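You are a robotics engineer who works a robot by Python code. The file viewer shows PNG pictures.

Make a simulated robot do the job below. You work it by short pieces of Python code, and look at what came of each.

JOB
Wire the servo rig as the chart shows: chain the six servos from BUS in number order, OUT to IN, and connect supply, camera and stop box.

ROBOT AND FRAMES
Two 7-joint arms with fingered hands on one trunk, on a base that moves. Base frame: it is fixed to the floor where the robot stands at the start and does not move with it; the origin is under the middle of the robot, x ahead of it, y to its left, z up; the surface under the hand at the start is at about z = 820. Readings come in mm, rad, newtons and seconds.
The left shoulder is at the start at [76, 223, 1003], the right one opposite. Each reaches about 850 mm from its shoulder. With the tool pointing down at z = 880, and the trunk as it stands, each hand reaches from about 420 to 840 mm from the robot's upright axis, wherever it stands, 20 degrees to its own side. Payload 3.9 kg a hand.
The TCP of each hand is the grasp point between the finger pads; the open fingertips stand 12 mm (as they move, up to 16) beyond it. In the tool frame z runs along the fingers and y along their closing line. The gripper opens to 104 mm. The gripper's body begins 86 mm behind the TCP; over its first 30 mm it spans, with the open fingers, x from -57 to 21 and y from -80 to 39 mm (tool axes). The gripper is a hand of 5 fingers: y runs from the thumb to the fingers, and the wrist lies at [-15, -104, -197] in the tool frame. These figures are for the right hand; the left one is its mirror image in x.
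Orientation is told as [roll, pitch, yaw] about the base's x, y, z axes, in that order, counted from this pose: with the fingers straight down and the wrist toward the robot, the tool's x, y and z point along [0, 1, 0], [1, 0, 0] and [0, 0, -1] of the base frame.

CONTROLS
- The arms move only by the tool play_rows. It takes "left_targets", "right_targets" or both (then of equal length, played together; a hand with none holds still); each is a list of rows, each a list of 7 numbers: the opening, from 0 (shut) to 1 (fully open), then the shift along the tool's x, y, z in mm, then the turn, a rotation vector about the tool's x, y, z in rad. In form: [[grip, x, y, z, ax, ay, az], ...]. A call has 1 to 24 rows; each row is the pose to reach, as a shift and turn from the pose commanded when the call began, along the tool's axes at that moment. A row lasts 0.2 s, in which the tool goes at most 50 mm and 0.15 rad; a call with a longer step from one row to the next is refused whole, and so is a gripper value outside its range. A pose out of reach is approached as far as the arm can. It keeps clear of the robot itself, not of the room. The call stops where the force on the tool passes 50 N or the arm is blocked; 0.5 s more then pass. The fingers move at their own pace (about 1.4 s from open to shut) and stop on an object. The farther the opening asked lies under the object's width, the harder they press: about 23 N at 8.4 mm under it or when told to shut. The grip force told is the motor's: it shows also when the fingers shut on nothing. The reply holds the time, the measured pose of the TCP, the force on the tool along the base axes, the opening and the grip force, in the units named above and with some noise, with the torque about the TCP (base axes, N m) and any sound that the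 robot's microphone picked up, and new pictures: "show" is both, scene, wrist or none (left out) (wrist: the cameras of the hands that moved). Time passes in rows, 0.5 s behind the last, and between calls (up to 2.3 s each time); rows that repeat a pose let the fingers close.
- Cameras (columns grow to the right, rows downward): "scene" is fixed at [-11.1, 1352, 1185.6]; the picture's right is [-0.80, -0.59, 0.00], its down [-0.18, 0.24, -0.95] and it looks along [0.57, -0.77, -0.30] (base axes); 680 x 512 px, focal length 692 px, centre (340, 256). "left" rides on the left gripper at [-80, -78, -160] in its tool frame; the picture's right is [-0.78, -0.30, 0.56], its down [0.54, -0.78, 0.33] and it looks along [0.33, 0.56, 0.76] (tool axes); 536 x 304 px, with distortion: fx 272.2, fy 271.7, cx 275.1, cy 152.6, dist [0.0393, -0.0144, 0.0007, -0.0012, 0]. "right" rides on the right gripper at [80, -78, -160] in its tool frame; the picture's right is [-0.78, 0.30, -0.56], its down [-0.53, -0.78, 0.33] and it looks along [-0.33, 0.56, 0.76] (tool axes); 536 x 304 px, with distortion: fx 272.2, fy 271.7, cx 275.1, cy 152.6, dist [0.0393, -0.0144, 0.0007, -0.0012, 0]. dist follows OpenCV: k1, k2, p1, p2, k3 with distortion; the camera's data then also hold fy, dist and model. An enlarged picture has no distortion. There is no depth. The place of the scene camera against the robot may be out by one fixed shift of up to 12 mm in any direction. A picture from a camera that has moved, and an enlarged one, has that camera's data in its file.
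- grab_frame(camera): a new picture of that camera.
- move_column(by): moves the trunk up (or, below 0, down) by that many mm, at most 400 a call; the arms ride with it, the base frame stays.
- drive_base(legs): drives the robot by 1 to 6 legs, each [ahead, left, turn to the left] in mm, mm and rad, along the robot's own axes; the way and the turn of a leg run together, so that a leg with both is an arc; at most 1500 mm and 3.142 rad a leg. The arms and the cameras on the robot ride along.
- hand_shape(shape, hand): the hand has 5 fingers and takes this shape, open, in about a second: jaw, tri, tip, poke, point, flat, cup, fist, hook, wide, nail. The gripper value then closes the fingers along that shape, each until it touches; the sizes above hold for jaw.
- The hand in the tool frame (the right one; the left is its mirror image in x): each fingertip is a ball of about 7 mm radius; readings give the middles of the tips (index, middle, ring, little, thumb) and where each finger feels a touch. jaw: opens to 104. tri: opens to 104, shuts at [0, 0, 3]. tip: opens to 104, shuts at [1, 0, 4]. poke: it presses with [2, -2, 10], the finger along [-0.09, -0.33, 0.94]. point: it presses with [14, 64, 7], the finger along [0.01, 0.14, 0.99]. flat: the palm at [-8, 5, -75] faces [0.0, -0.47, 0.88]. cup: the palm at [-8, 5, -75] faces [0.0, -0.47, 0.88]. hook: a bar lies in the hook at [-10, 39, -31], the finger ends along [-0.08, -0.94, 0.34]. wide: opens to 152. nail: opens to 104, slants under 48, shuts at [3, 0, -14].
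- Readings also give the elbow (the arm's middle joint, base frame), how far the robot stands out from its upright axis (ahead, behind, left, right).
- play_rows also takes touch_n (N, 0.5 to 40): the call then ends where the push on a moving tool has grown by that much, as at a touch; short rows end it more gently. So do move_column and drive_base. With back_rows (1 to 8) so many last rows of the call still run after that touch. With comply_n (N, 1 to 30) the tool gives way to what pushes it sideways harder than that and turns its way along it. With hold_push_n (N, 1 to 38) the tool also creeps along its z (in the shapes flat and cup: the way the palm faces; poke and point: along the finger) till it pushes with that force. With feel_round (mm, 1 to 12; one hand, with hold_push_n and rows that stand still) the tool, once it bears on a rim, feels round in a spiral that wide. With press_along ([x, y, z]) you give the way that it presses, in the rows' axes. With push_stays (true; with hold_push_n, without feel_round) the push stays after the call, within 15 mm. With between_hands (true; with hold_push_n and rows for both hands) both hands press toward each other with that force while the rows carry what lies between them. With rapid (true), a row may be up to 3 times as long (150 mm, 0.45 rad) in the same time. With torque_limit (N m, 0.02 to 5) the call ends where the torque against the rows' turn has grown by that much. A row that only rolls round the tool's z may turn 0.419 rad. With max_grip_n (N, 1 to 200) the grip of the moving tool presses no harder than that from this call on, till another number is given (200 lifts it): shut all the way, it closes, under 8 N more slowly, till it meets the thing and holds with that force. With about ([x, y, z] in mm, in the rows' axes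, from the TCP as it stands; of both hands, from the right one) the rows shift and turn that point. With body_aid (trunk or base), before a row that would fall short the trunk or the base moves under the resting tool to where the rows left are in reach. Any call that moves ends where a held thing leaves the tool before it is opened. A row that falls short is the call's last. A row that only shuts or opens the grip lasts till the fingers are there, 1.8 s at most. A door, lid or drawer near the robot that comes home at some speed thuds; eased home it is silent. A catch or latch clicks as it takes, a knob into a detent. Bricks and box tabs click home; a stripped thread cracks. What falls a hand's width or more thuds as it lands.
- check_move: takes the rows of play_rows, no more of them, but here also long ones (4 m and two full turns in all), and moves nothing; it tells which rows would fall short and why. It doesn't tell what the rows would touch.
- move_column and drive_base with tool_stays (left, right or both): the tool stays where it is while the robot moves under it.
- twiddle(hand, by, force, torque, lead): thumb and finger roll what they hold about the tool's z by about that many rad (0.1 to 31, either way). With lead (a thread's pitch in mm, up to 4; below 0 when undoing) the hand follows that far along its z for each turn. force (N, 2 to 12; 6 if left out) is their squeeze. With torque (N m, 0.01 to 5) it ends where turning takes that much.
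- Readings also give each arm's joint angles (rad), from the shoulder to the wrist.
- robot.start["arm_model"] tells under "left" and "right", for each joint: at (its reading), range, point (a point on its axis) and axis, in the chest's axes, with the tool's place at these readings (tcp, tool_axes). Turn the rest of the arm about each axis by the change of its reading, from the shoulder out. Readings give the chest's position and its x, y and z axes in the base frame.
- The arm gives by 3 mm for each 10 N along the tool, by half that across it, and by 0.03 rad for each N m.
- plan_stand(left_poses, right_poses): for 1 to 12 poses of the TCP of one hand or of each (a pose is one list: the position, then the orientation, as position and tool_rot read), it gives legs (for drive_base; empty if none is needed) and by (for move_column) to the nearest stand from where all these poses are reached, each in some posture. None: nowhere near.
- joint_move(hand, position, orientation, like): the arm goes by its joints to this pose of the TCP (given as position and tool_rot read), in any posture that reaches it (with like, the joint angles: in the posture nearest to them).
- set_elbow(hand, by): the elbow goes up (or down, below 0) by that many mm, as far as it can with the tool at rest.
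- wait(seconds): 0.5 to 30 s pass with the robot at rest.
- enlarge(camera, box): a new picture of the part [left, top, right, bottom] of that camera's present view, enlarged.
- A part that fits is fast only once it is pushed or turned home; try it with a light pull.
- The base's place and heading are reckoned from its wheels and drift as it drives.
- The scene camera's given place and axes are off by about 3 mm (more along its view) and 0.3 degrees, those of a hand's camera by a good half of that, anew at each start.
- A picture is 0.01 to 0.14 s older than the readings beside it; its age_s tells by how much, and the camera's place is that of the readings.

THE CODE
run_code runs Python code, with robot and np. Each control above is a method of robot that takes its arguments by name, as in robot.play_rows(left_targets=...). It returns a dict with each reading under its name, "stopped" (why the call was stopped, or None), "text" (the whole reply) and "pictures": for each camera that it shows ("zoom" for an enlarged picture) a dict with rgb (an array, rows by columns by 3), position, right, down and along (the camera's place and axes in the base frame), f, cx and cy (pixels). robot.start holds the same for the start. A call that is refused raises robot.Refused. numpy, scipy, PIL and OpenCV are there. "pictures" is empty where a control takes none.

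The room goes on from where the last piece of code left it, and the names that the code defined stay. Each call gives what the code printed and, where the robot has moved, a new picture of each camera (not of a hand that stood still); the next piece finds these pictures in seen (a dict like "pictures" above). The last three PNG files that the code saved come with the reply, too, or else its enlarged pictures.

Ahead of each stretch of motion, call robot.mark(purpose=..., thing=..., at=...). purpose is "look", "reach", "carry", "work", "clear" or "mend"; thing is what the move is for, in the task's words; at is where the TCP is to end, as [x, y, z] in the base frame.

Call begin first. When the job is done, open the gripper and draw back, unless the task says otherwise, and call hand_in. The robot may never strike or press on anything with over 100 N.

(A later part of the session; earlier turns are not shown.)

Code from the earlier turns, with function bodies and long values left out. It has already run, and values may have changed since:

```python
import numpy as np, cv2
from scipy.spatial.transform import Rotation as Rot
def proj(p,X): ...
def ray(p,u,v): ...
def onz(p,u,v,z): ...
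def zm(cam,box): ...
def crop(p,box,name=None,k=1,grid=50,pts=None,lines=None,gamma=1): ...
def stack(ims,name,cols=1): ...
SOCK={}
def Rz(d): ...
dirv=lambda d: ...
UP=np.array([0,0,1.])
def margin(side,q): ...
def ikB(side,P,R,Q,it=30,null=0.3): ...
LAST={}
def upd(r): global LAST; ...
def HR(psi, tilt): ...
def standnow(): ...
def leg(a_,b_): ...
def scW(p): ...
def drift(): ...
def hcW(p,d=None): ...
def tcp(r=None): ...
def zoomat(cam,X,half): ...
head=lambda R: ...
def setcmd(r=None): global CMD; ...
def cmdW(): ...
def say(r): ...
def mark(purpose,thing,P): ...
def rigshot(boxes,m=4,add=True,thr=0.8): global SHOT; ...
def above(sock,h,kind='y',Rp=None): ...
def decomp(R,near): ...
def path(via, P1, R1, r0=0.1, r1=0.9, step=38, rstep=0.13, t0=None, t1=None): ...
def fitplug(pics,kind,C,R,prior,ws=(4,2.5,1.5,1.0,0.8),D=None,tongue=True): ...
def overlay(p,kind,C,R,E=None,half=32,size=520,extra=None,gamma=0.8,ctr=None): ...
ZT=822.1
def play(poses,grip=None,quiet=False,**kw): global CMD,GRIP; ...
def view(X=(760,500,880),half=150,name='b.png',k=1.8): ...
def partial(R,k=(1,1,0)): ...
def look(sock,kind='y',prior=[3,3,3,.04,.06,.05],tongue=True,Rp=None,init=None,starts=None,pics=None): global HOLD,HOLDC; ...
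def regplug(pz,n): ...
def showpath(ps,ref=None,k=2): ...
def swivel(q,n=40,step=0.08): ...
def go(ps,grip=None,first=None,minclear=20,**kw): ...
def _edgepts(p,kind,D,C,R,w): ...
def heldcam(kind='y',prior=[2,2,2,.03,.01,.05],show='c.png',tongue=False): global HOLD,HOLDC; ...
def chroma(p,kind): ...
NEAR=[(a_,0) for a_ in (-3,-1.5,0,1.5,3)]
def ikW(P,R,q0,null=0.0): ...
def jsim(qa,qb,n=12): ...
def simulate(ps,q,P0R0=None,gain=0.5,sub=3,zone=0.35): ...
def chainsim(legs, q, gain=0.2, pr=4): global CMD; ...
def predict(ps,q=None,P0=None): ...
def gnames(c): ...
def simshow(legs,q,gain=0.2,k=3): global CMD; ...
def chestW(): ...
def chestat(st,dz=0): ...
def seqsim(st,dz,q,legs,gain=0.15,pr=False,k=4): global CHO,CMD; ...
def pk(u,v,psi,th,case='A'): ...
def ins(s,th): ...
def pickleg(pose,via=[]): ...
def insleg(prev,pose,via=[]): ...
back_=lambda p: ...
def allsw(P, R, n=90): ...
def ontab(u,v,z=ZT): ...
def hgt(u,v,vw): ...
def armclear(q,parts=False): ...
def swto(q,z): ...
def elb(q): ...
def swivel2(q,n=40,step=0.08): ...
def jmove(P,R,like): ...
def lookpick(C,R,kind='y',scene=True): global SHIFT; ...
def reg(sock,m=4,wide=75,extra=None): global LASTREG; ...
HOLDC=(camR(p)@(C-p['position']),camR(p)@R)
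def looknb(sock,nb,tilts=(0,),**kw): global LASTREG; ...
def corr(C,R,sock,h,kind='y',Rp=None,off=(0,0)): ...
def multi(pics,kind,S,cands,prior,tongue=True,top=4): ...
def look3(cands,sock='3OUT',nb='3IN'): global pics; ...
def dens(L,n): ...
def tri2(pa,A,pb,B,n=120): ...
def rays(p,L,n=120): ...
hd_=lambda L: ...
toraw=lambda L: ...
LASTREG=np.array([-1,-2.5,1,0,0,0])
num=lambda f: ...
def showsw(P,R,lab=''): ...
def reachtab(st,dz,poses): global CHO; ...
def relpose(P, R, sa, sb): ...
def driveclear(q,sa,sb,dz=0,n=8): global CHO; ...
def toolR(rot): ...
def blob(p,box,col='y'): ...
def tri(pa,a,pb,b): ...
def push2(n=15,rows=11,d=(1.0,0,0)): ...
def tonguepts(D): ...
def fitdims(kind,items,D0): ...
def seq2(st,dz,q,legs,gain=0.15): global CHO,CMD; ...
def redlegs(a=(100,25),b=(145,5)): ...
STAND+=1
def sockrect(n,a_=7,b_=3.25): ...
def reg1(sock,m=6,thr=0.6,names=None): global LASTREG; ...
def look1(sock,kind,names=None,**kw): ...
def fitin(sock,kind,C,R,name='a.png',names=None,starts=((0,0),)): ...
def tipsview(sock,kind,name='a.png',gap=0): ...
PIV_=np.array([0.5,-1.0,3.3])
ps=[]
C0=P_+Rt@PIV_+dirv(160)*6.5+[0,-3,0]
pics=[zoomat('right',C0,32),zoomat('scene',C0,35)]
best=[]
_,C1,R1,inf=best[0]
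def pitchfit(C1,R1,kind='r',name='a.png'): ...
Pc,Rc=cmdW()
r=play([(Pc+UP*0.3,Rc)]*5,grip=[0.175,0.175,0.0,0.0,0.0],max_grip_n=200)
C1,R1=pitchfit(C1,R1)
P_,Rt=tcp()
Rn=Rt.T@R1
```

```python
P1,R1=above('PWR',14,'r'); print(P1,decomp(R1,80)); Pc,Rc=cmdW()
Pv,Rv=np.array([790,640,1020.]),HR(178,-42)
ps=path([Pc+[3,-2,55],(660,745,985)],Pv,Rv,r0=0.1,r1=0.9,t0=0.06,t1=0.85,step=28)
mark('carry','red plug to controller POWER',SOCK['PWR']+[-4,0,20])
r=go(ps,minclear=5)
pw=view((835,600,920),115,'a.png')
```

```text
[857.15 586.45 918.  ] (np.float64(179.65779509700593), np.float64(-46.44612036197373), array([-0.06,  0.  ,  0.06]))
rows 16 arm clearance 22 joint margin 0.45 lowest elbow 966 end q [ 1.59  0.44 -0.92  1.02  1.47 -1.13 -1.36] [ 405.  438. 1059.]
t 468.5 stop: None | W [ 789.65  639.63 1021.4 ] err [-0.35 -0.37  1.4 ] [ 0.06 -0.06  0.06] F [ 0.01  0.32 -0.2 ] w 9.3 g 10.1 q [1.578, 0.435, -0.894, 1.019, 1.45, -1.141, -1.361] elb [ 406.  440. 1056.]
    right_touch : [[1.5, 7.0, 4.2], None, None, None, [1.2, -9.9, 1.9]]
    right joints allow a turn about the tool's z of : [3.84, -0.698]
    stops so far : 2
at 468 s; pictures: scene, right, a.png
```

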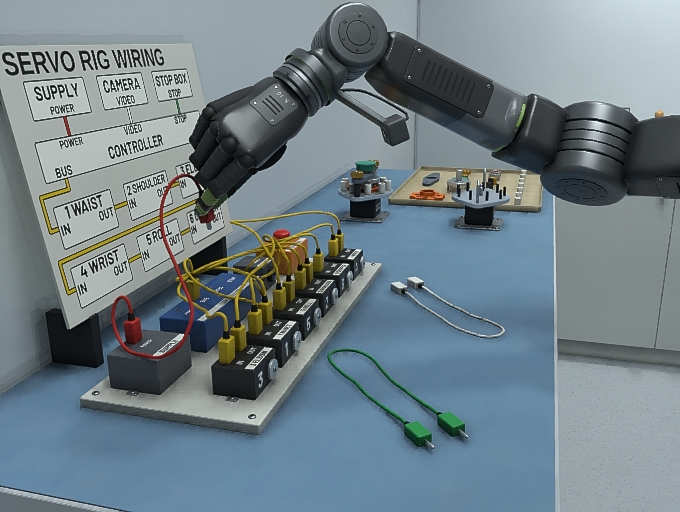

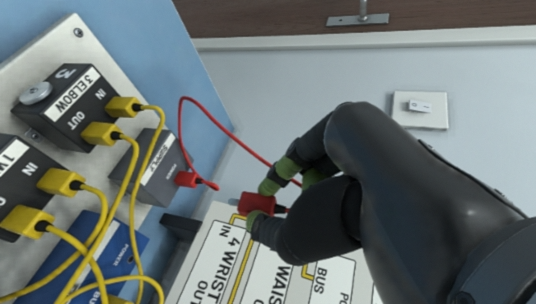

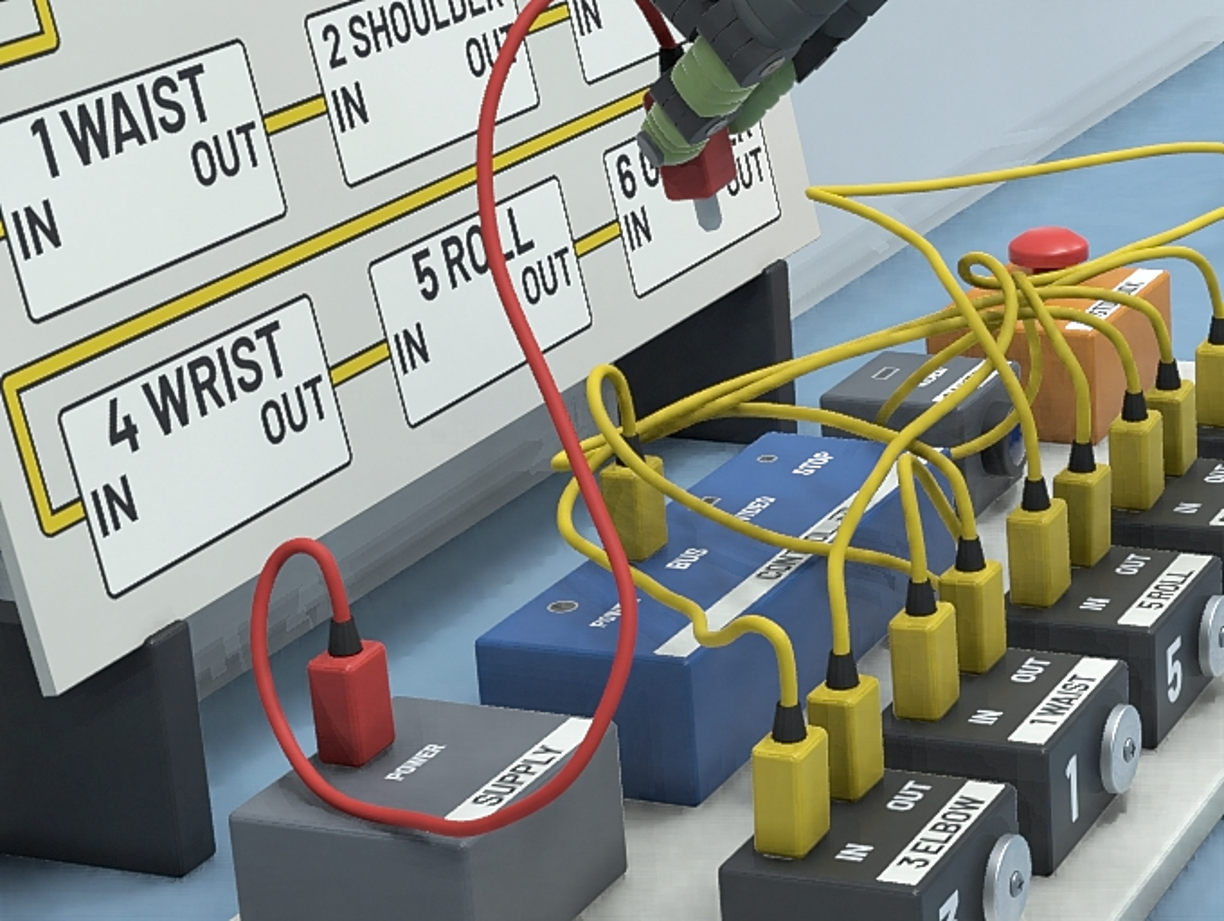

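```python
hz=hcW(zm('right',[40,170,276,304])); crop(hz,[0,0,536,304],'a.png',k=2.4,grid=50,pts=proj(hz,np.array([SOCK['PWR'],SOCK['SUP'],SOCK['BUS']])))
sz=scW(zm('scene',[150,245,270,335])); crop(sz,[0,0,680,512],'b.png',k=1.8,grid=50,pts=proj(sz,np.array([SOCK['PWR'],SOCK['VID'],SOCK['STP']])))
```

```text
at 468 s; pictures: a.png, b.png
```

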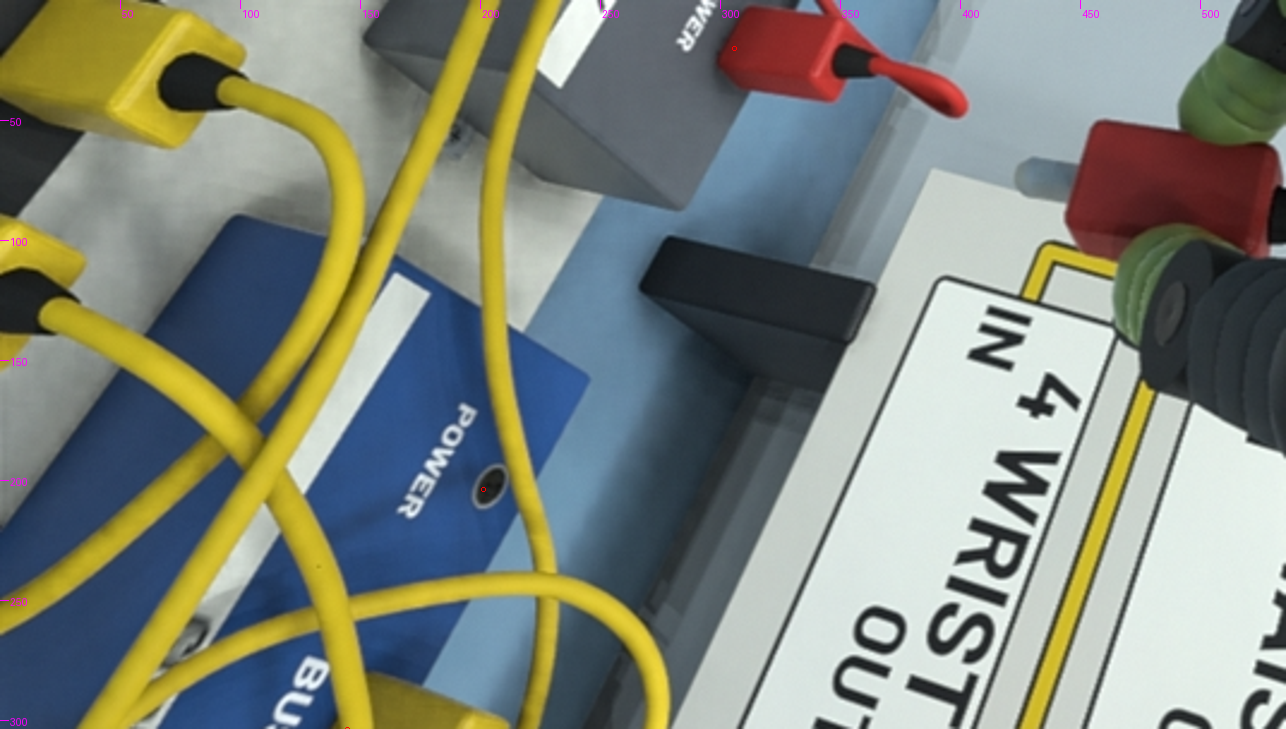

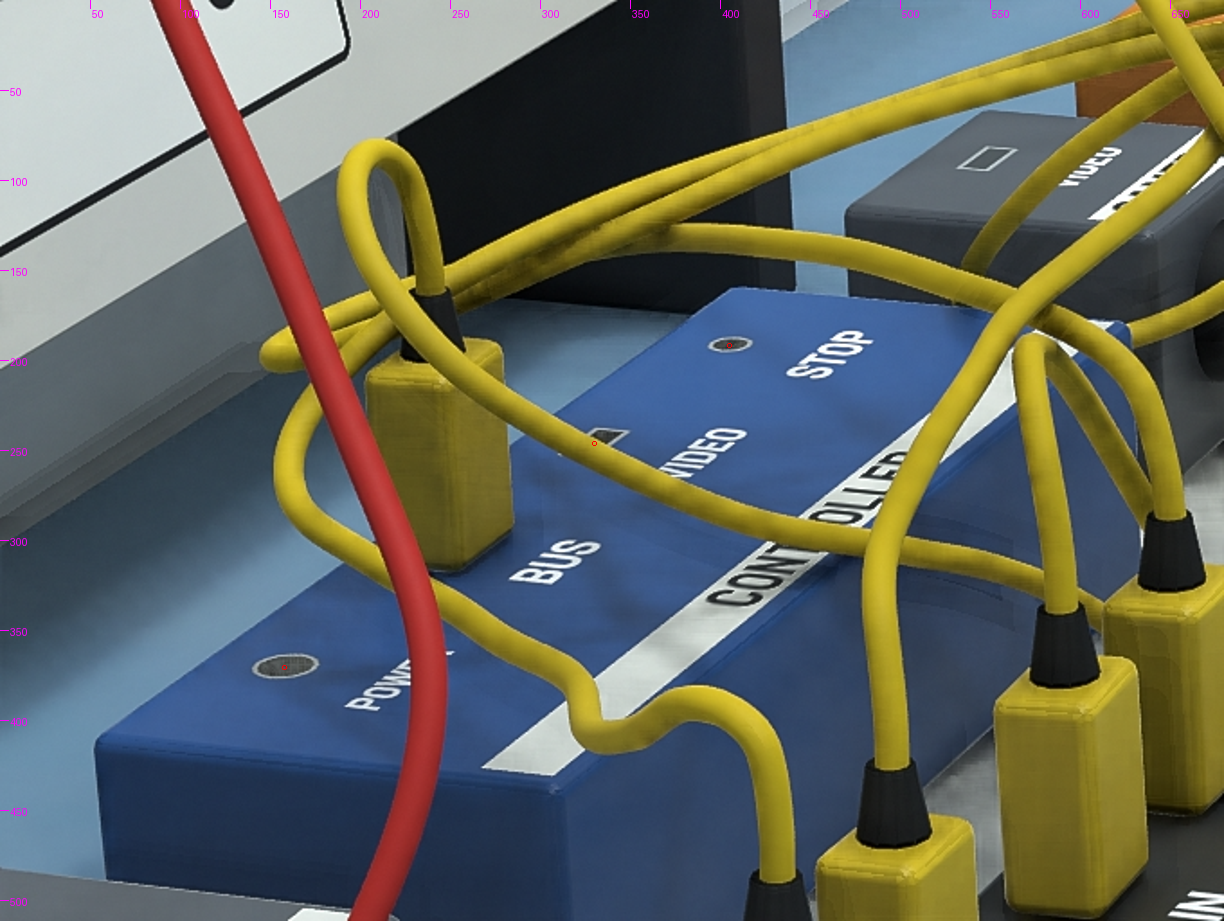

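```python
A_=np.array([(610,735),(570,680),(490,635),(430,592),(370,560),(310,520),(288,470),(305,410),(345,370),(400,315),(480,270)])/1.8
B_=np.array([(535,15),(505,130),(492,230),(500,350),(518,450),(540,540),(545,620),(530,725)])/2.4
def tripts(pa,A,pb,B):
    ra=np.array([ray(pa,*x) for x in dens(A,300)]); out=[]
    for b in dens(B,14):
        rb=ray(pb,*b); n_=np.cross(ra,rb); d_=(n_@(pb['position']-pa['position']))/np.linalg.norm(n_,axis=1); i=np.abs(d_).argmin(); X,e=tri(pa,dens(A,300)[i],pb,b); out.append(np.r_[X,e])
    return np.array(out)
print(tripts(sz,A_,hz,B_).round())
A_=np.array([(430,290),(420,200),(385,155),(355,190),(365,260),(430,345),(520,410),(620,470),(740,520),(880,545),(1000,572)])/1.8
B_=np.array([(660,725),(655,670),(610,610),(540,585),(440,590),(320,615),(200,665),(140,710)])/2.4
print(tripts(sz,A_,hz,B_).round())
heldcam('r',prior=[2,2,2,.02,.06,.03],tongue=True)
```

```text
[[790. 644. 899.   0.]
 [794. 637. 897.   0.]
 [800. 629. 895.   0.]
 [806. 622. 894.   0.]
 [812. 616. 892.   0.]
 [820. 609. 891.   0.]
 [828. 603. 891.   0.]
 [836. 596. 891.   0.]
 [846. 590. 890.   0.]
 [855. 584. 890.   0.]
 [863. 577. 892.   0.]
 [868. 569. 894.   0.]
 [869. 561. 897.   0.]
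 [860. 554. 908.   0.]]
[[858. 560. 930.   2.]
 [852. 566. 931.   0.]
 [847. 571. 927.   0.]
 [850. 573. 915.   0.]
 [845. 573. 910.   0.]
 [840. 570. 905.   0.]
 [836. 568. 901.   0.]
 [831. 565. 897.   0.]
 [828. 562. 893.   0.]
 [824. 558. 890.   0.]
 [821. 555. 887.   0.]
 [819. 551. 884.   0.]
 [817. 546. 882.   0.]
 [816. 542. 879.   0.]]
held (hand cam) [ 3.44 -1.82  9.86] [-175.88  -44.24   -6.54] [56, 14] (0.05, 0.93)
at 468 s; pictures: c.png
```

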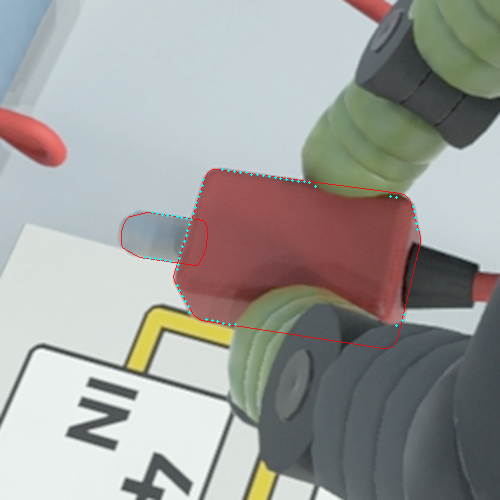

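```python
P1,R1=above('PWR',11,'r'); P1=P1+[4.3,4.1,-1]+[8.6,9.8,0]; print(P1,decomp(R1,80))
ps=path([(845,618,985),(868,604,948)],P1,R1,r0=0,r1=0.6,step=20)
r=go(ps)
C,R,pics,inf=look1('PWR','r',prior=[3,3,3,.02,.05,.05])
view((835,600,920),115,'b.png',k=1.4)
```

```text
[870.01 599.05 914.66] (np.float64(179.53969719676525), np.float64(-45.66850035479692), array([-0.06,  0.  ,  0.06]))
rows 8 arm clearance 126 joint margin 0.0 lowest elbow 1012 end q [-1.15 -0.4  -2.57  0.03 -2.86 -2.01  3.  ] [-185.  707. 1012.]
NOT RUN: right hand would fall short: row 6, 7, 8 (row 6: joint 4 at its end (1 is at the shoulder); short by 10.0 mm and 0.0 rad; the last pose is in reach with the trunk moved by -50.0 mm; with body_aid the robot looks for a place from which the rows are in reach)
[('tPWR', array([-0.02, -1.42]), 0.96)]
shifts [[-0.06, 1.41, 0.07]]
  score 7 tip [-64.56  52.29 115.25] turn [ 4.45 -3.29  1.29] [0, 0, 0, 7] (0.2, 1.0)
  score 0 tip [-76.46  47.22 119.88] turn [ 4.63 -3.58  1.3 ] [0, 0, 0, 0] None
  score 0 tip [-76.65  46.98 116.89] turn [ 4.63 -3.58  1.3 ] [0, 0, 0, 0] None
held [ 0.85 -1.31 14.14] [-176.    -44.57   -6.44]
at 468 s; pictures: scene, a.png, b.png
```

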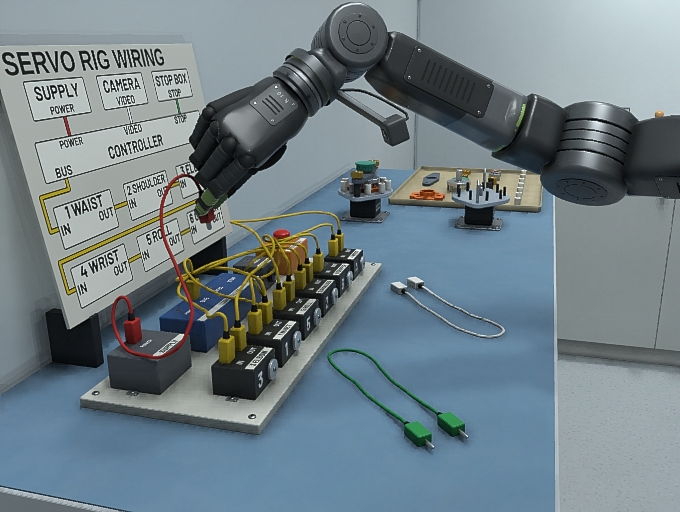

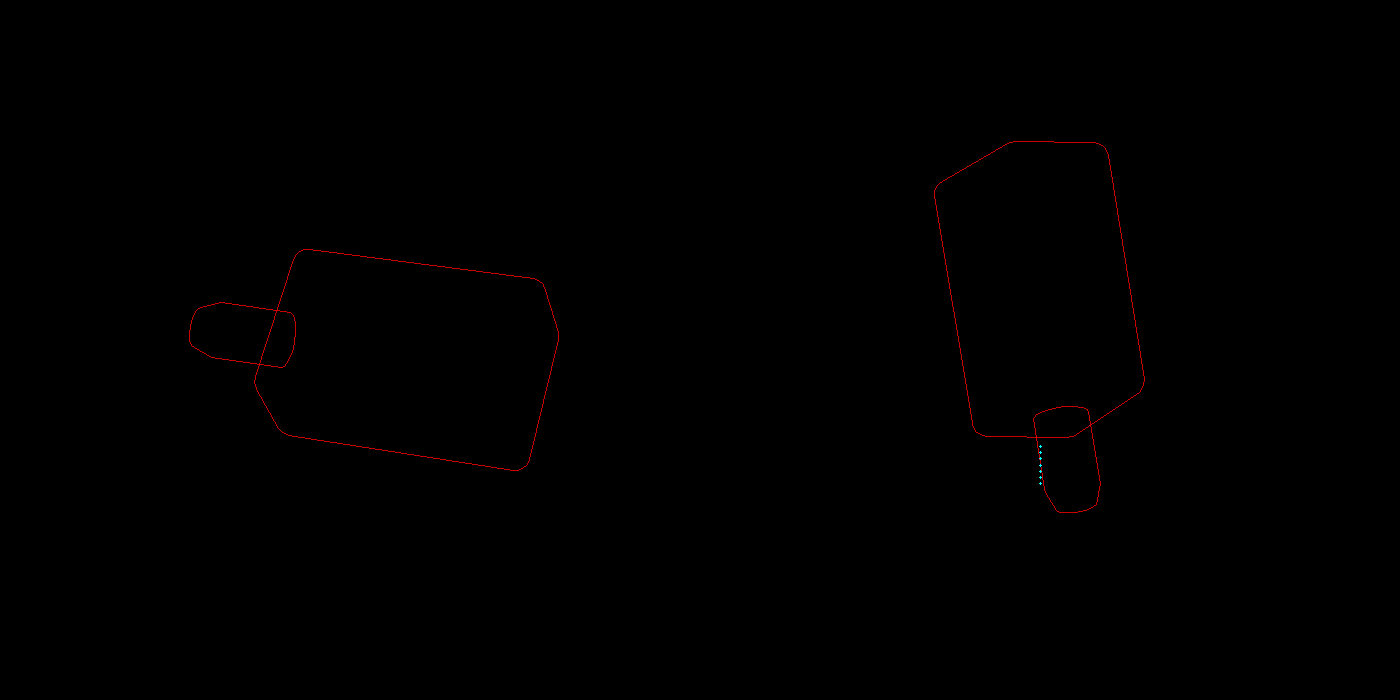

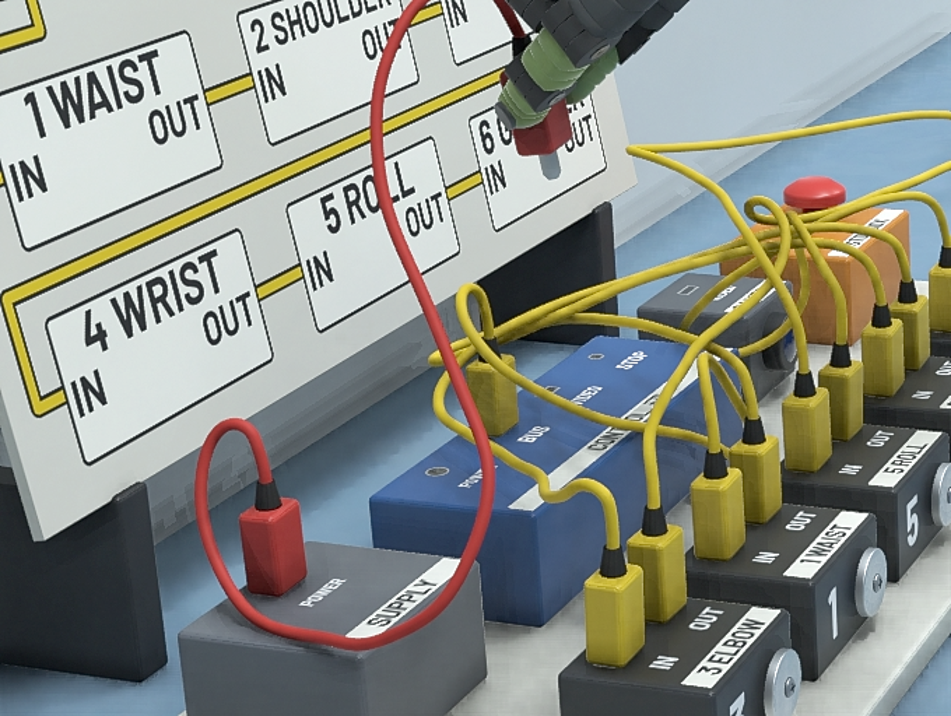

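```python
HOLD=(np.array([3.44,-1.82,9.86]),Rot.from_euler('xyz',[-175.88,-44.24,-6.54],degrees=True).as_matrix()); heldcam('r',prior=[2,2,2,.02,.06,.03],tongue=True,show=None)
c_now,Cm_now=chestW(); s_now=standnow(); q_now=np.array(LAST['right_joint angles'])
S_=scW(robot.grab_frame(camera='scene')['pictures']['scene']); WL=onz(S_,398,288,ZT+6); WR=onz(S_,415.5,283,ZT+6); print(WL,WR)
PO=[(P1,R1),pk(WL[0],WL[1],-52,42),pk(WR[0],WR[1],-52,42),ins('VID',42),ins('CAM',42),pk(550,701,133,42),ins('STP',42),ins('SBX',42)]
res=[]
for hd in (-10,0,10,20,30,45):
    sup={-10:280,0:265,10:280,20:292,30:301,45:310}[hd]
    for v in (450,550,650,750,850):
        u=425-sup-33; o=reachtab((u,v,hd),0,PO); print((u,v,hd),[float(x) for x in o])
```

```text
held (hand cam) [ 3.1  -1.38 10.7 ] [-176.03  -44.35   -6.9 ] [55, 13] (0.08, 0.96)
[649.15 315.44 828.1 ] [628.14 286.64 828.1 ]
(112, 450, -10) [-1.0, 0.0, 0.09, -1.0, 0.44, 0.19, 0.21, 0.58]
(112, 550, -10) [-1.0, 0.18, 0.18, 0.39, 0.61, 0.48, 0.47, 0.48]
(112, 650, -10) [0.24, 0.23, 0.24, 0.58, 0.39, 0.75, 0.61, -1.0]
(112, 750, -10) [0.31, 0.17, 0.18, 0.48, -1.0, 0.93, 0.28, -1.0]
(112, 850, -10) [-1.0, 0.06, 0.07, -1.0, -1.0, 0.87, -1.0, -1.0]
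(127, 450, 0) [0.13, 0.12, 0.17, 0.54, 0.84, 0.44, 0.64, 0.98]
(127, 550, 0) [0.52, 0.16, 0.18, 0.79, 1.01, 0.74, 0.87, 1.01]
(127, 650, 0) [0.76, 0.19, 0.2, 0.98, 0.97, 0.76, 1.03, 0.76]
(127, 750, 0) [0.93, 0.2, 0.18, 1.01, 0.66, 0.72, 0.93, -1.0]
(127, 850, 0) [0.83, 0.12, 0.11, 0.76, -1.0, 0.78, 0.58, -1.0]
(112, 450, 10) [0.5, 0.15, 0.19, 0.81, 1.09, 0.66, 0.91, 1.21]
(112, 550, 10) [0.8, 0.16, 0.18, 1.05, 1.23, 0.79, 1.13, 1.14]
(112, 650, 10) [1.03, 0.17, 0.17, 1.22, 1.1, 0.66, 1.22, 0.91]
(112, 750, 10) [1.12, 0.17, 0.16, 1.14, 0.83, 0.63, 1.07, 0.34]
(112, 850, 10) [0.99, 0.12, 0.09, 0.91, -1.0, 0.7, 0.76, -1.0]
(100, 450, 20) [0.81, 0.17, 0.15, 1.07, 1.1, 0.89, 1.16, 1.11]
(100, 550, 20) [1.07, 0.16, 0.15, 1.11, 1.13, 0.67, 1.1, 1.11]
(100, 650, 20) [1.21, 0.13, 0.11, 1.11, 1.07, 0.55, 1.14, 0.97]
(100, 750, 20) [1.21, 0.12, 0.09, 1.11, 0.92, 0.54, 1.04, 0.54]
(100, 850, 20) [1.05, 0.07, 0.0, 0.98, 0.26, 0.43, 0.88, -1.0]
(91, 450, 30) [1.09, 0.11, 0.12, 1.06, 0.98, 0.74, 1.02, 1.01]
(91, 550, 30) [1.13, 0.12, 0.08, 0.98, 1.03, 0.55, 0.98, 0.81]
(91, 650, 30) [1.07, 0.04, 0.0, 1.01, 0.61, 0.45, 1.05, 0.34]
(91, 750, 30) [1.11, 0.0, 0.04, 0.81, 0.28, 0.46, 0.53, 0.61]
(91, 850, 30) [1.03, 0.07, 0.09, 0.34, 0.38, 0.48, 0.27, -1.0]
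(82, 450, 45) [1.05, 0.07, 0.05, 0.86, 0.84, 0.54, 0.84, 0.76]
(82, 550, 45) [0.94, -1.0, -1.0, 0.83, 0.73, 0.38, 0.85, 0.64]
(82, 650, 45) [0.92, 0.06, 0.12, 0.76, 0.62, 0.33, 0.71, 0.6]
(82, 750, 45) [0.78, 0.34, 0.4, 0.64, 0.6, 0.39, 0.61, 0.54]
(82, 850, 45) [0.67, 0.24, 0.23, 0.6, 0.14, 0.32, 0.61, -1.0]
at 468 s; pictures: 1458_zoom.png
```

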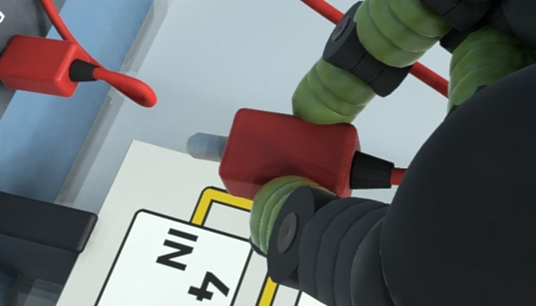

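```python
for st in [(122,670,3),(122,720,3),(112,660,10),(127,640,0)]:
    wl=pk(WL[0],WL[1],-52,42); iC=ins('CAM',42)
    LG=[([(868,604,960)],P1,R1,dict(r0=0,r1=0.6)),
        ([(790,590,1010),(660,480,1010),wl[0]+[-20,25,90]],*wl,dict(r0=0.2,r1=0.9,t0=0.12,t1=0.5)),
        ([wl[0]+[-3,3,60],(640,350,1010),(780,375,1040),(850,380,980)],*iC,dict(r0=0.1,r1=0.65,t0=0.35,t1=0.8))]
    print(st)
    for x in seq2(st,0,q_now,LG): print('   ',x)
CHO=chestat((122,670,3),0)
try: showsw(*wl,'white'); showsw(*pk(WL[0],WL[1],-52,32),'white 32'); showsw(*pk(WL[0],WL[1],-35,42),'white -35')
finally: CHO=None
```

```text
(122, 670, 3)
    (71, 0.79, -0.85, 0, array([ 1.36,  0.39, -0.91,  1.05,  1.38, -0.85, -1.38]), array([475., 351., 987.]))
    (42, 0.0, -0.88, 85, array([ 1.41,  0.67, -1.5 ,  1.64,  0.8 , -2.01,  3.  ]), array([ 442.,  273., 1003.]))
    (7, 0.0, -0.77, 85, array([ 1.41,  0.6 , -1.18,  0.84,  1.93, -0.77, -1.93]), array([ 454.,  291., 1006.]))
(122, 720, 3)
    (71, 0.84, -0.89, 0, array([ 1.34,  0.47, -0.86,  1.05,  1.46, -0.89, -1.48]), array([464., 375., 985.]))
    (35, 0.0, -0.91, 73, array([ 1.33,  0.77, -1.38,  1.62,  0.68, -2.01,  3.  ]), array([418., 295., 993.]))
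    (-6, 0.0, -0.87, 73, array([ 1.44,  0.58, -1.08,  0.6 ,  2.  , -0.93, -2.15]), array([ 458.,  345., 1016.]))
(112, 660, 10)
    (71, 0.86, -0.84, 0, array([ 1.32,  0.55, -0.89,  1.16,  1.35, -0.84, -1.29]), array([485., 334., 983.]))
    (47, 0.0, -0.87, 89, array([ 1.4 ,  0.81, -1.51,  1.73,  0.88, -2.01,  3.  ]), array([ 456.,  263., 1011.]))
    (11, 0.0, -0.69, 89, array([ 1.35,  0.81, -1.19,  1.04,  1.9 , -0.69, -1.8 ]), array([ 454.,  262., 1005.]))
(127, 640, 0)
    (71, 0.65, -0.83, 0, array([ 1.39,  0.26, -0.95,  0.97,  1.35, -0.83, -1.37]), array([477., 345., 993.]))
    (45, 0.0, -0.85, 86, array([ 1.46,  0.53, -1.58,  1.59,  0.88, -2.01,  3.  ]), array([ 452.,  265., 1011.]))
    (12, 0.0, -0.71, 86, array([ 1.42,  0.51, -1.24,  0.88,  1.89, -0.71, -1.84]), array([ 452.,  268., 1005.]))
white 4
    [ 1.91  0.54 -2.26  1.55  1.42 -1.87 -2.56] [ 467.  306. 1128.] 0.14 39
white 32 4
    [ 1.94  0.58 -2.24  1.51  1.51 -1.83 -2.73] [ 460.  295. 1135.] 0.18 38
white -35 6
    [ 1.82  0.72 -2.09  1.8   1.07 -1.93 -2.72] [ 441.  256. 1100.] 0.08 58
    [ 2.08  0.54 -2.49  1.8   1.31 -1.65 -2.61] [ 455.  303. 1171.] 0.08 58
at 468 s; pictures: none, as the robot has not moved
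```

```python
def allsw2(P,R):
    c,Cm=chestW(); Pc_,Rc_=Cm.T@(np.array(P)-c),Cm.T@R; seeds=[]
    for q0_,q2_ in ((0,0.8),(0.6,0),(1.2,-0.8),(1.5,-1.3),(1.8,-1.8),(2.1,-2.2)):
        for q1_ in (0.4,1.0,1.6):
            for q4_ in (-0.5,0.7,1.6):
                for q6_ in (-2.5,2.5): seeds.append([q0_,q1_,q2_,1.5,q4_,-1.6,q6_])
    Q=np.array(seeds,float); Q,e,ps_=ikB('right',np.tile(Pc_,(len(Q),1)),np.tile(Rc_,(len(Q),1,1)),Q,it=30,null=0.0)
    ok=(e<1)&(Q[:,5]<0); return [(q,Cm@pp[3]+c,margin('right',q).min(),armclear(q)) for q,pp in zip(Q[ok],ps_[ok])]
for st in [(122,670,3),(122,560,3),(60,670,3),(100,760,20),(82,750,45),(60,900,10)]:
  for dz in (-50,0,100):
    CHO=chestat(st,dz)
    try:
        o=allsw2(*wl); s=''
        for sg in (-1,1):
            f_=[x for x in o if x[0][6]*sg>0 and x[3]>25]
            if f_: b=max(f_,key=lambda x:x[2]); s+='  | %.2f %s el %d'%(b[2],b[0].round(1),b[1][2])
            else: s+='  | -'
        print(st,dz,s)
    finally: CHO=None
```

```text
(122, 670, 3) -50   | 0.16 [ 2.1  0.5 -2.4  1.6  1.6 -1.8 -2.6] el 1133  | -
(122, 670, 3) 0   | 0.18 [ 2.   0.5 -2.3  1.6  1.5 -1.8 -2.6] el 1138  | -
(122, 670, 3) 100   | 0.23 [ 1.7  0.5 -2.2  1.4  1.3 -1.8 -2.5] el 1155  | 0.00 [ 0.6 -0.  -0.1  1.4 -1.  -2.   2.5] el 899
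(122, 560, 3) -50   | 0.11 [ 2.   0.2 -2.3  1.5  1.7 -1.9 -2.5] el 1123  | -
(122, 560, 3) 0   | 0.17 [ 1.9  0.2 -2.3  1.4  1.7 -1.8 -2.5] el 1142  | -
(122, 560, 3) 100   | 0.24 [ 1.7  0.2 -2.3  1.3  1.5 -1.8 -2.4] el 1162  | 0.00 [ 0.7 -0.3 -0.1  1.3 -1.2 -2.   2.6] el 919
(60, 670, 3) -50   | 0.17 [ 2.   0.4 -2.4  1.3  1.6 -1.8 -2.8] el 1114  | -
(60, 670, 3) 0   | 0.23 [ 1.9  0.4 -2.3  1.2  1.5 -1.8 -2.8] el 1123  | -
(60, 670, 3) 100   | 0.26 [ 1.6  0.4 -2.2  1.   1.3 -1.7 -2.7] el 1140  | 0.09 [ 0.8 -0.  -0.1  1.  -0.9 -1.9  2.6] el 941
(100, 760, 20) -50   | 0.33 [-0.6  2.2  0.2  1.8  1.4 -1.7 -2.7] el 1158  | -
(100, 760, 20) 0   | 0.33 [-0.8  2.2  0.2  1.7  1.4 -1.6 -2.6] el 1188  | -
(100, 760, 20) 100   | 0.28 [ 1.7  1.1 -2.3  1.6  1.1 -1.7 -2.6] el 1167  | 0.04 [ 0.4  0.3  0.3  1.6 -0.7 -2.   2.4] el 888
(82, 750, 45) -50   | 0.32 [ 0.5  2.1 -1.1  1.9  1.3 -1.6 -2.7] el 1167  | -
(82, 750, 45) 0   | 0.42 [ 0.4  2.  -1.1  1.9  1.3 -1.5 -2.6] el 1197  | -
(82, 750, 45) 100   | 0.54 [ 0.1  1.8 -1.   1.7  1.2 -1.4 -2.5] el 1223  | 0.05 [-0.   0.4  0.9  1.7 -0.6 -2.   2.4] el 885
(60, 900, 10) -50   | -  | 0.09 [ 1.4  1.1 -1.4  1.3  0.6 -1.9  2.9] el 991
(60, 900, 10) 0   | -  | 0.12 [ 1.1  1.  -1.   1.2  0.4 -1.9  2.9] el 994
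(60, 900, 10) 100   | 0.03 [ 1.7  0.8 -2.5  1.   1.3 -1.3 -3. ] el 1166  | 0.37 [ 0.7  0.5  0.2  1.  -0.6 -1.6  2.4] el 949
at 468 s; pictures: none, as the robot has not moved
```

```python
st=(120,675,5); print(driveclear(q_now,s_now,st),leg(s_now,st))
mark('carry','red plug to controller POWER',SOCK['PWR']+[-4,0,20])
r=robot.drive_base(legs=[leg(s_now,st)]); upd(r)
DGUESS=drift().copy(); STAND+=1; setcmd(); say(r); print(standnow())
c_now,Cm_now=chestW(); s_now=standnow(); q_now=np.array(LAST['right_joint angles'])
M=rigshot([[60,90,260,204],[20,180,220,294]],m=10,add=False,thr=0.75); print([(m_[0],m_[4][:2].round(1)) for m_ in M])
```

```text
[(176, array([ 789.,  636., 1023.])), (175, array([ 799.,  630., 1023.])), (175, array([ 809.,  623., 1023.])), (175, array([ 818.,  616., 1023.])), (175, array([ 828.,  609., 1023.])), (175, array([ 837.,  603., 1023.])), (167, array([ 846.,  596., 1023.])), (157, array([ 856.,  589., 1023.]))] [50.7611660343098, -118.90402569769913, 0.09533231299858233]
t 470.2 stop: None | W [ 857.09  590.69 1019.6 ] err [0. 0. 0.] [0. 0. 0.] F [-0.21  0.29  0.3 ] w 9.3 g 10.7 q [1.578, 0.435, -0.897, 1.021, 1.447, -1.143, -1.36] elb [ 493.  356. 1055.]
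    right_touch : [[1.8, 6.9, 3.8], None, None, None, [0.8, -8.2, 2.4]]
    stops so far : 2
(np.float64(117.71631353062773), np.float64(676.326104426525), np.float64(4.980959867703891))
3 matches; mean offset [ 3.61 -1.57  0.  ]
[('tSUP', array([ 3.8, -1.7])), ('tPWR', array([ 3.5, -1.5])), ('tBUS', array([ 3.5, -1.5]))]
at 470 s; pictures: scene, right, left, 1461_zoom.png, 1462_zoom.png
```

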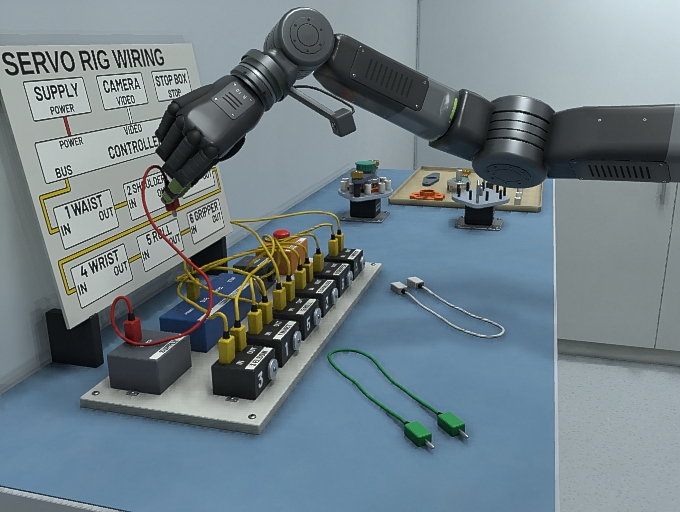

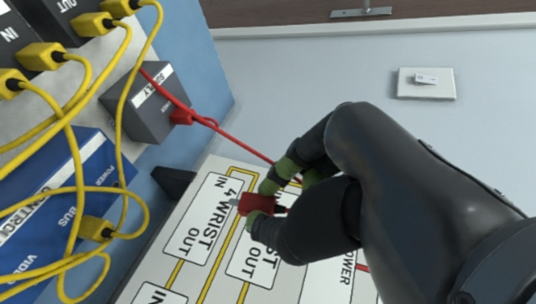

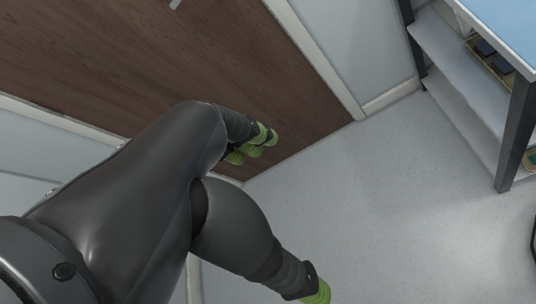

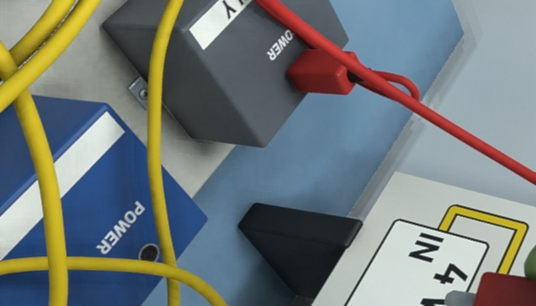

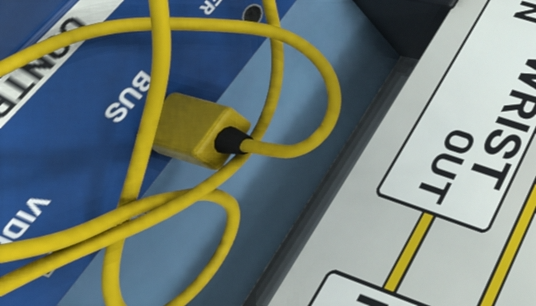

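```python
DGUESS=DGUESS+[-2.3,2.4,0]; setcmd()
P1,R1=above('PWR',16,'r'); P1=P1+[3.5,3.5,-1]+[8.6,9.8,0]
ps=path([(867,598,975)],P1,R1,r0=0,r1=0.6,step=20)
r=go(ps)
if r:
    keep=(HOLD,HOLDC); C,R,pics,inf=look1('PWR','r',prior=[3,3,3,.02,.05,.05])
    view((835,600,920),115,'b.png',k=1.4)
```

```text
rows 6 arm clearance 78 joint margin 0.84 lowest elbow 986 end q [ 1.35  0.47 -0.89  1.11  1.38 -0.86 -1.35] [474. 346. 986.]
t 471.9 stop: None | W [869.67 598.48 919.1 ] err [ 1.27  0.49 -0.88] [ 0.17 -0.28  0.04] F [ 0.37 -0.45  0.8 ] w 9.3 g 10.1 q [1.333, 0.461, -0.873, 1.107, 1.365, -0.86, -1.353] elb [475. 346. 987.]
    right_touch : [[1.7, 6.8, 3.8], None, None, None, [2.0, -8.8, 2.1]]
    right joints allow a turn about the tool's z of : [1.92, -1.222]
    stops so far : 2
[]
no match
  score 88 tip [ 8.66  9.54 17.04] turn [-0.19 -2.33 -0.17] [49, 35, 14, 3] (0.11, 0.87)
  score 87 tip [ 8.46  9.43 17.01] turn [ 0.14 -2.97 -0.66] [52, 35, 14, 3] (0.08, 0.84)
  score 86 tip [ 8.42  9.32 16.98] turn [ 0.77 -3.5   0.23] [51, 35, 15, 4] (0.14, 0.82)
held [ 3.43 -5.51  5.69] [-176.34  -41.75   -6.63]
at 472 s; pictures: scene, right, a.png, b.png
```

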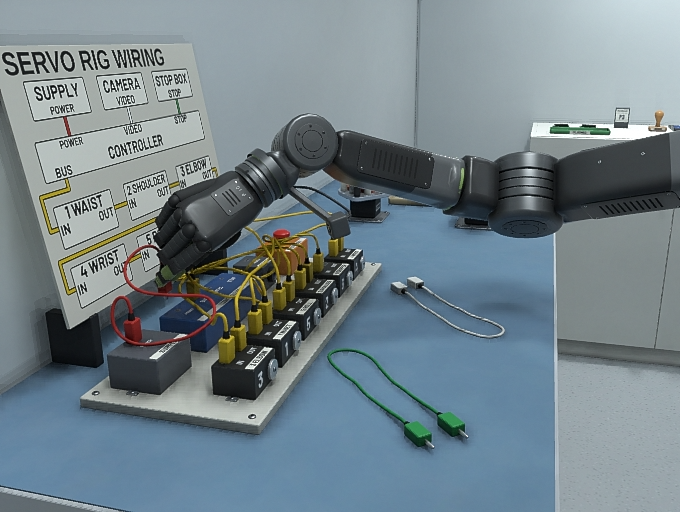

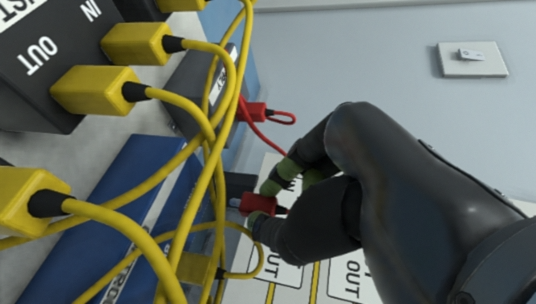

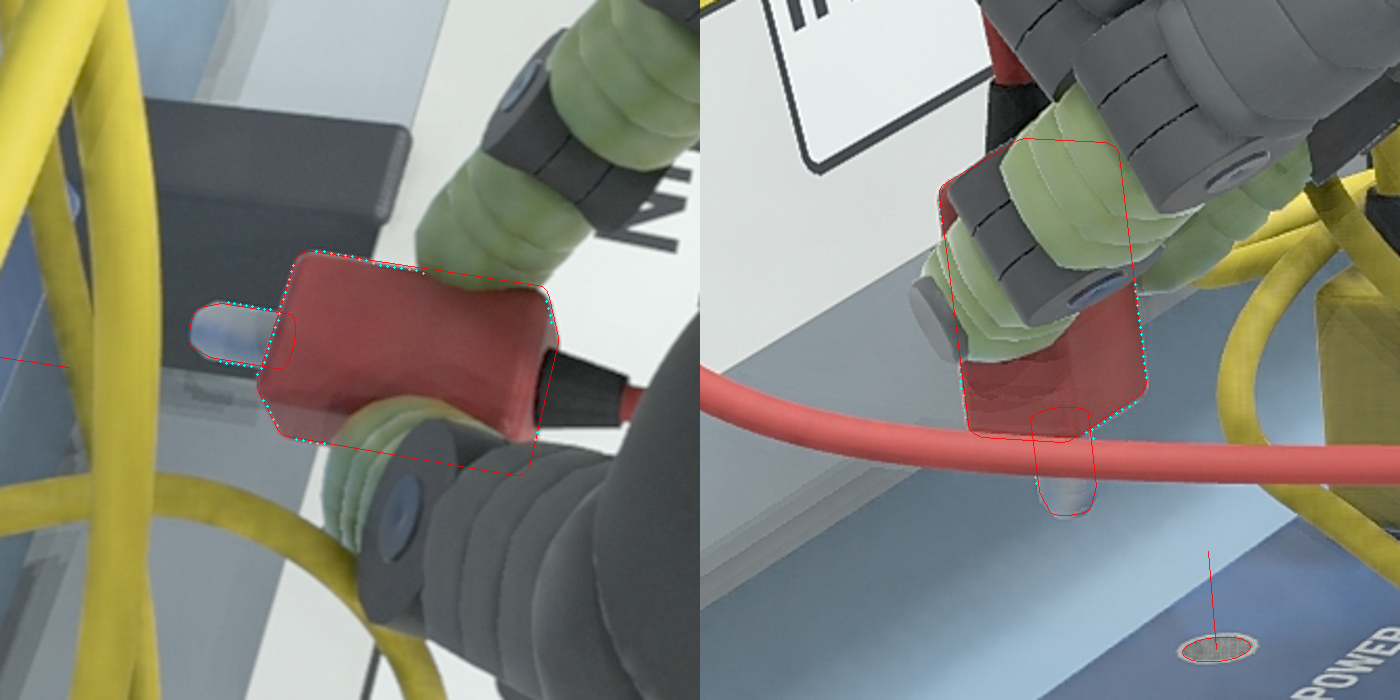

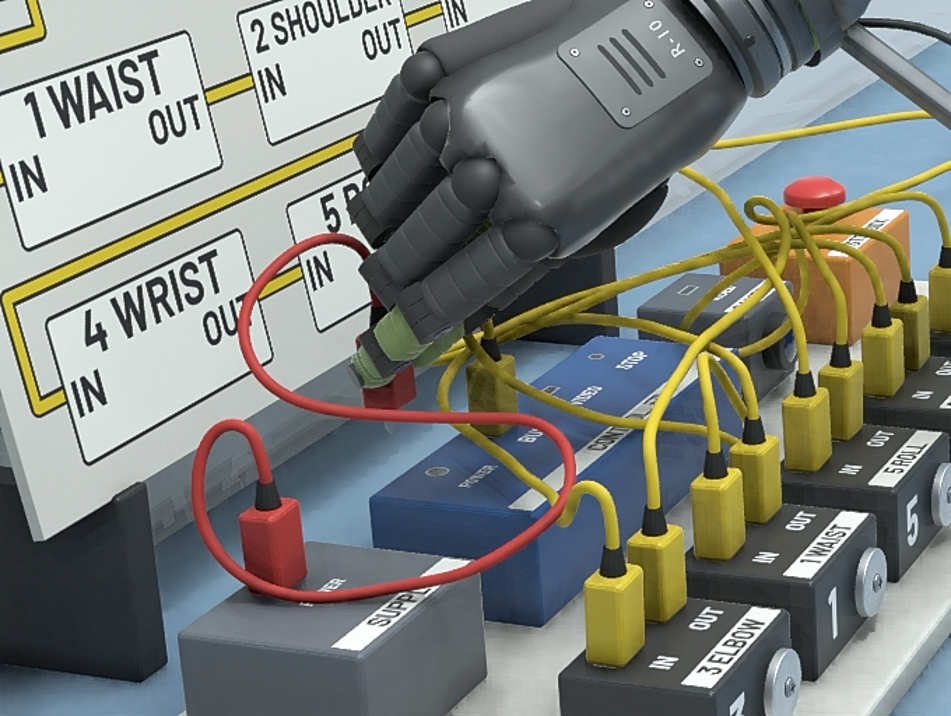

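```python
Rp_=partial(R,(.8,.9,0))
ps=[corr(C,R,'PWR',h_,'r',Rp_,off=o_) for h_,o_ in ((13,(8.3,9.2)),(9,(7.8,8.7)),(6,(7,7.8)),(4.2,(5.2,5.8)),(3.6,(3,3.3)),(3.4,(1,1.1)),(3.3,(0,0)))]
r=go(ps)
def lookb(sock,kind,nb,**kw):
    global LASTREG
    S=SOCK[sock]; pz=zoomat('right',S+[-4,0,16],34); p=regplug(pz,nb); LASTREG=np.r_[p['position']-pz['position'],0,0,0]
    return look(sock,kind,pics=[p,zoomat('scene',S+UP*18,35)],**kw)
print(LASTREG)
C,R,pics,inf=look1('PWR','r',prior=[3,3,3,.02,.05,.05],starts=NEAR)
```

```text
rows 7 arm clearance 59 joint margin 0.88 lowest elbow 969 end q [ 1.27  0.51 -0.87  1.2   1.35 -0.81 -1.35] [461. 332. 969.]
t 473.7 stop: None | W [857.95 590.11 906.5 ] err [-2.01  1.1   1.2 ] [-0.27  0.45 -0.15] F [0.37 0.72 0.9 ] w 9.3 g 10.1 q [1.276, 0.513, -0.869, 1.197, 1.339, -0.824, -1.337] elb [462. 334. 969.]
    right_touch : [[0.7, 7.2, 3.6], None, None, None, [0.2, -8.6, 3.5]]
    right joints allow a turn about the tool's z of : [1.745, -2.269]
    stops so far : 2
[-1.39 -0.94 -0.24 -0.   -0.    0.  ]
[('tPWR', array([-1.63, -1.37]), 0.93)]
shifts [[0.05, 0.63, 0.74]]
  score 79 tip [-0.59  1.31  4.62] turn [-1.72 -1.5  -0.12] [24, 38, 10, 14] (0.05, 0.92)
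  score 77 tip [-0.62  1.29  4.63] turn [-1.54 -1.51 -0.12] [25, 38, 10, 14] (0.08, 0.89)
  score 76 tip [-0.64  1.39  4.59] turn [-2.09 -1.7   0.03] [24, 38, 10, 14] (0.06, 0.88)
held [ 2.   -5.88  7.06] [-178.21  -41.02   -3.98]
at 474 s; pictures: scene, right, a.png
```

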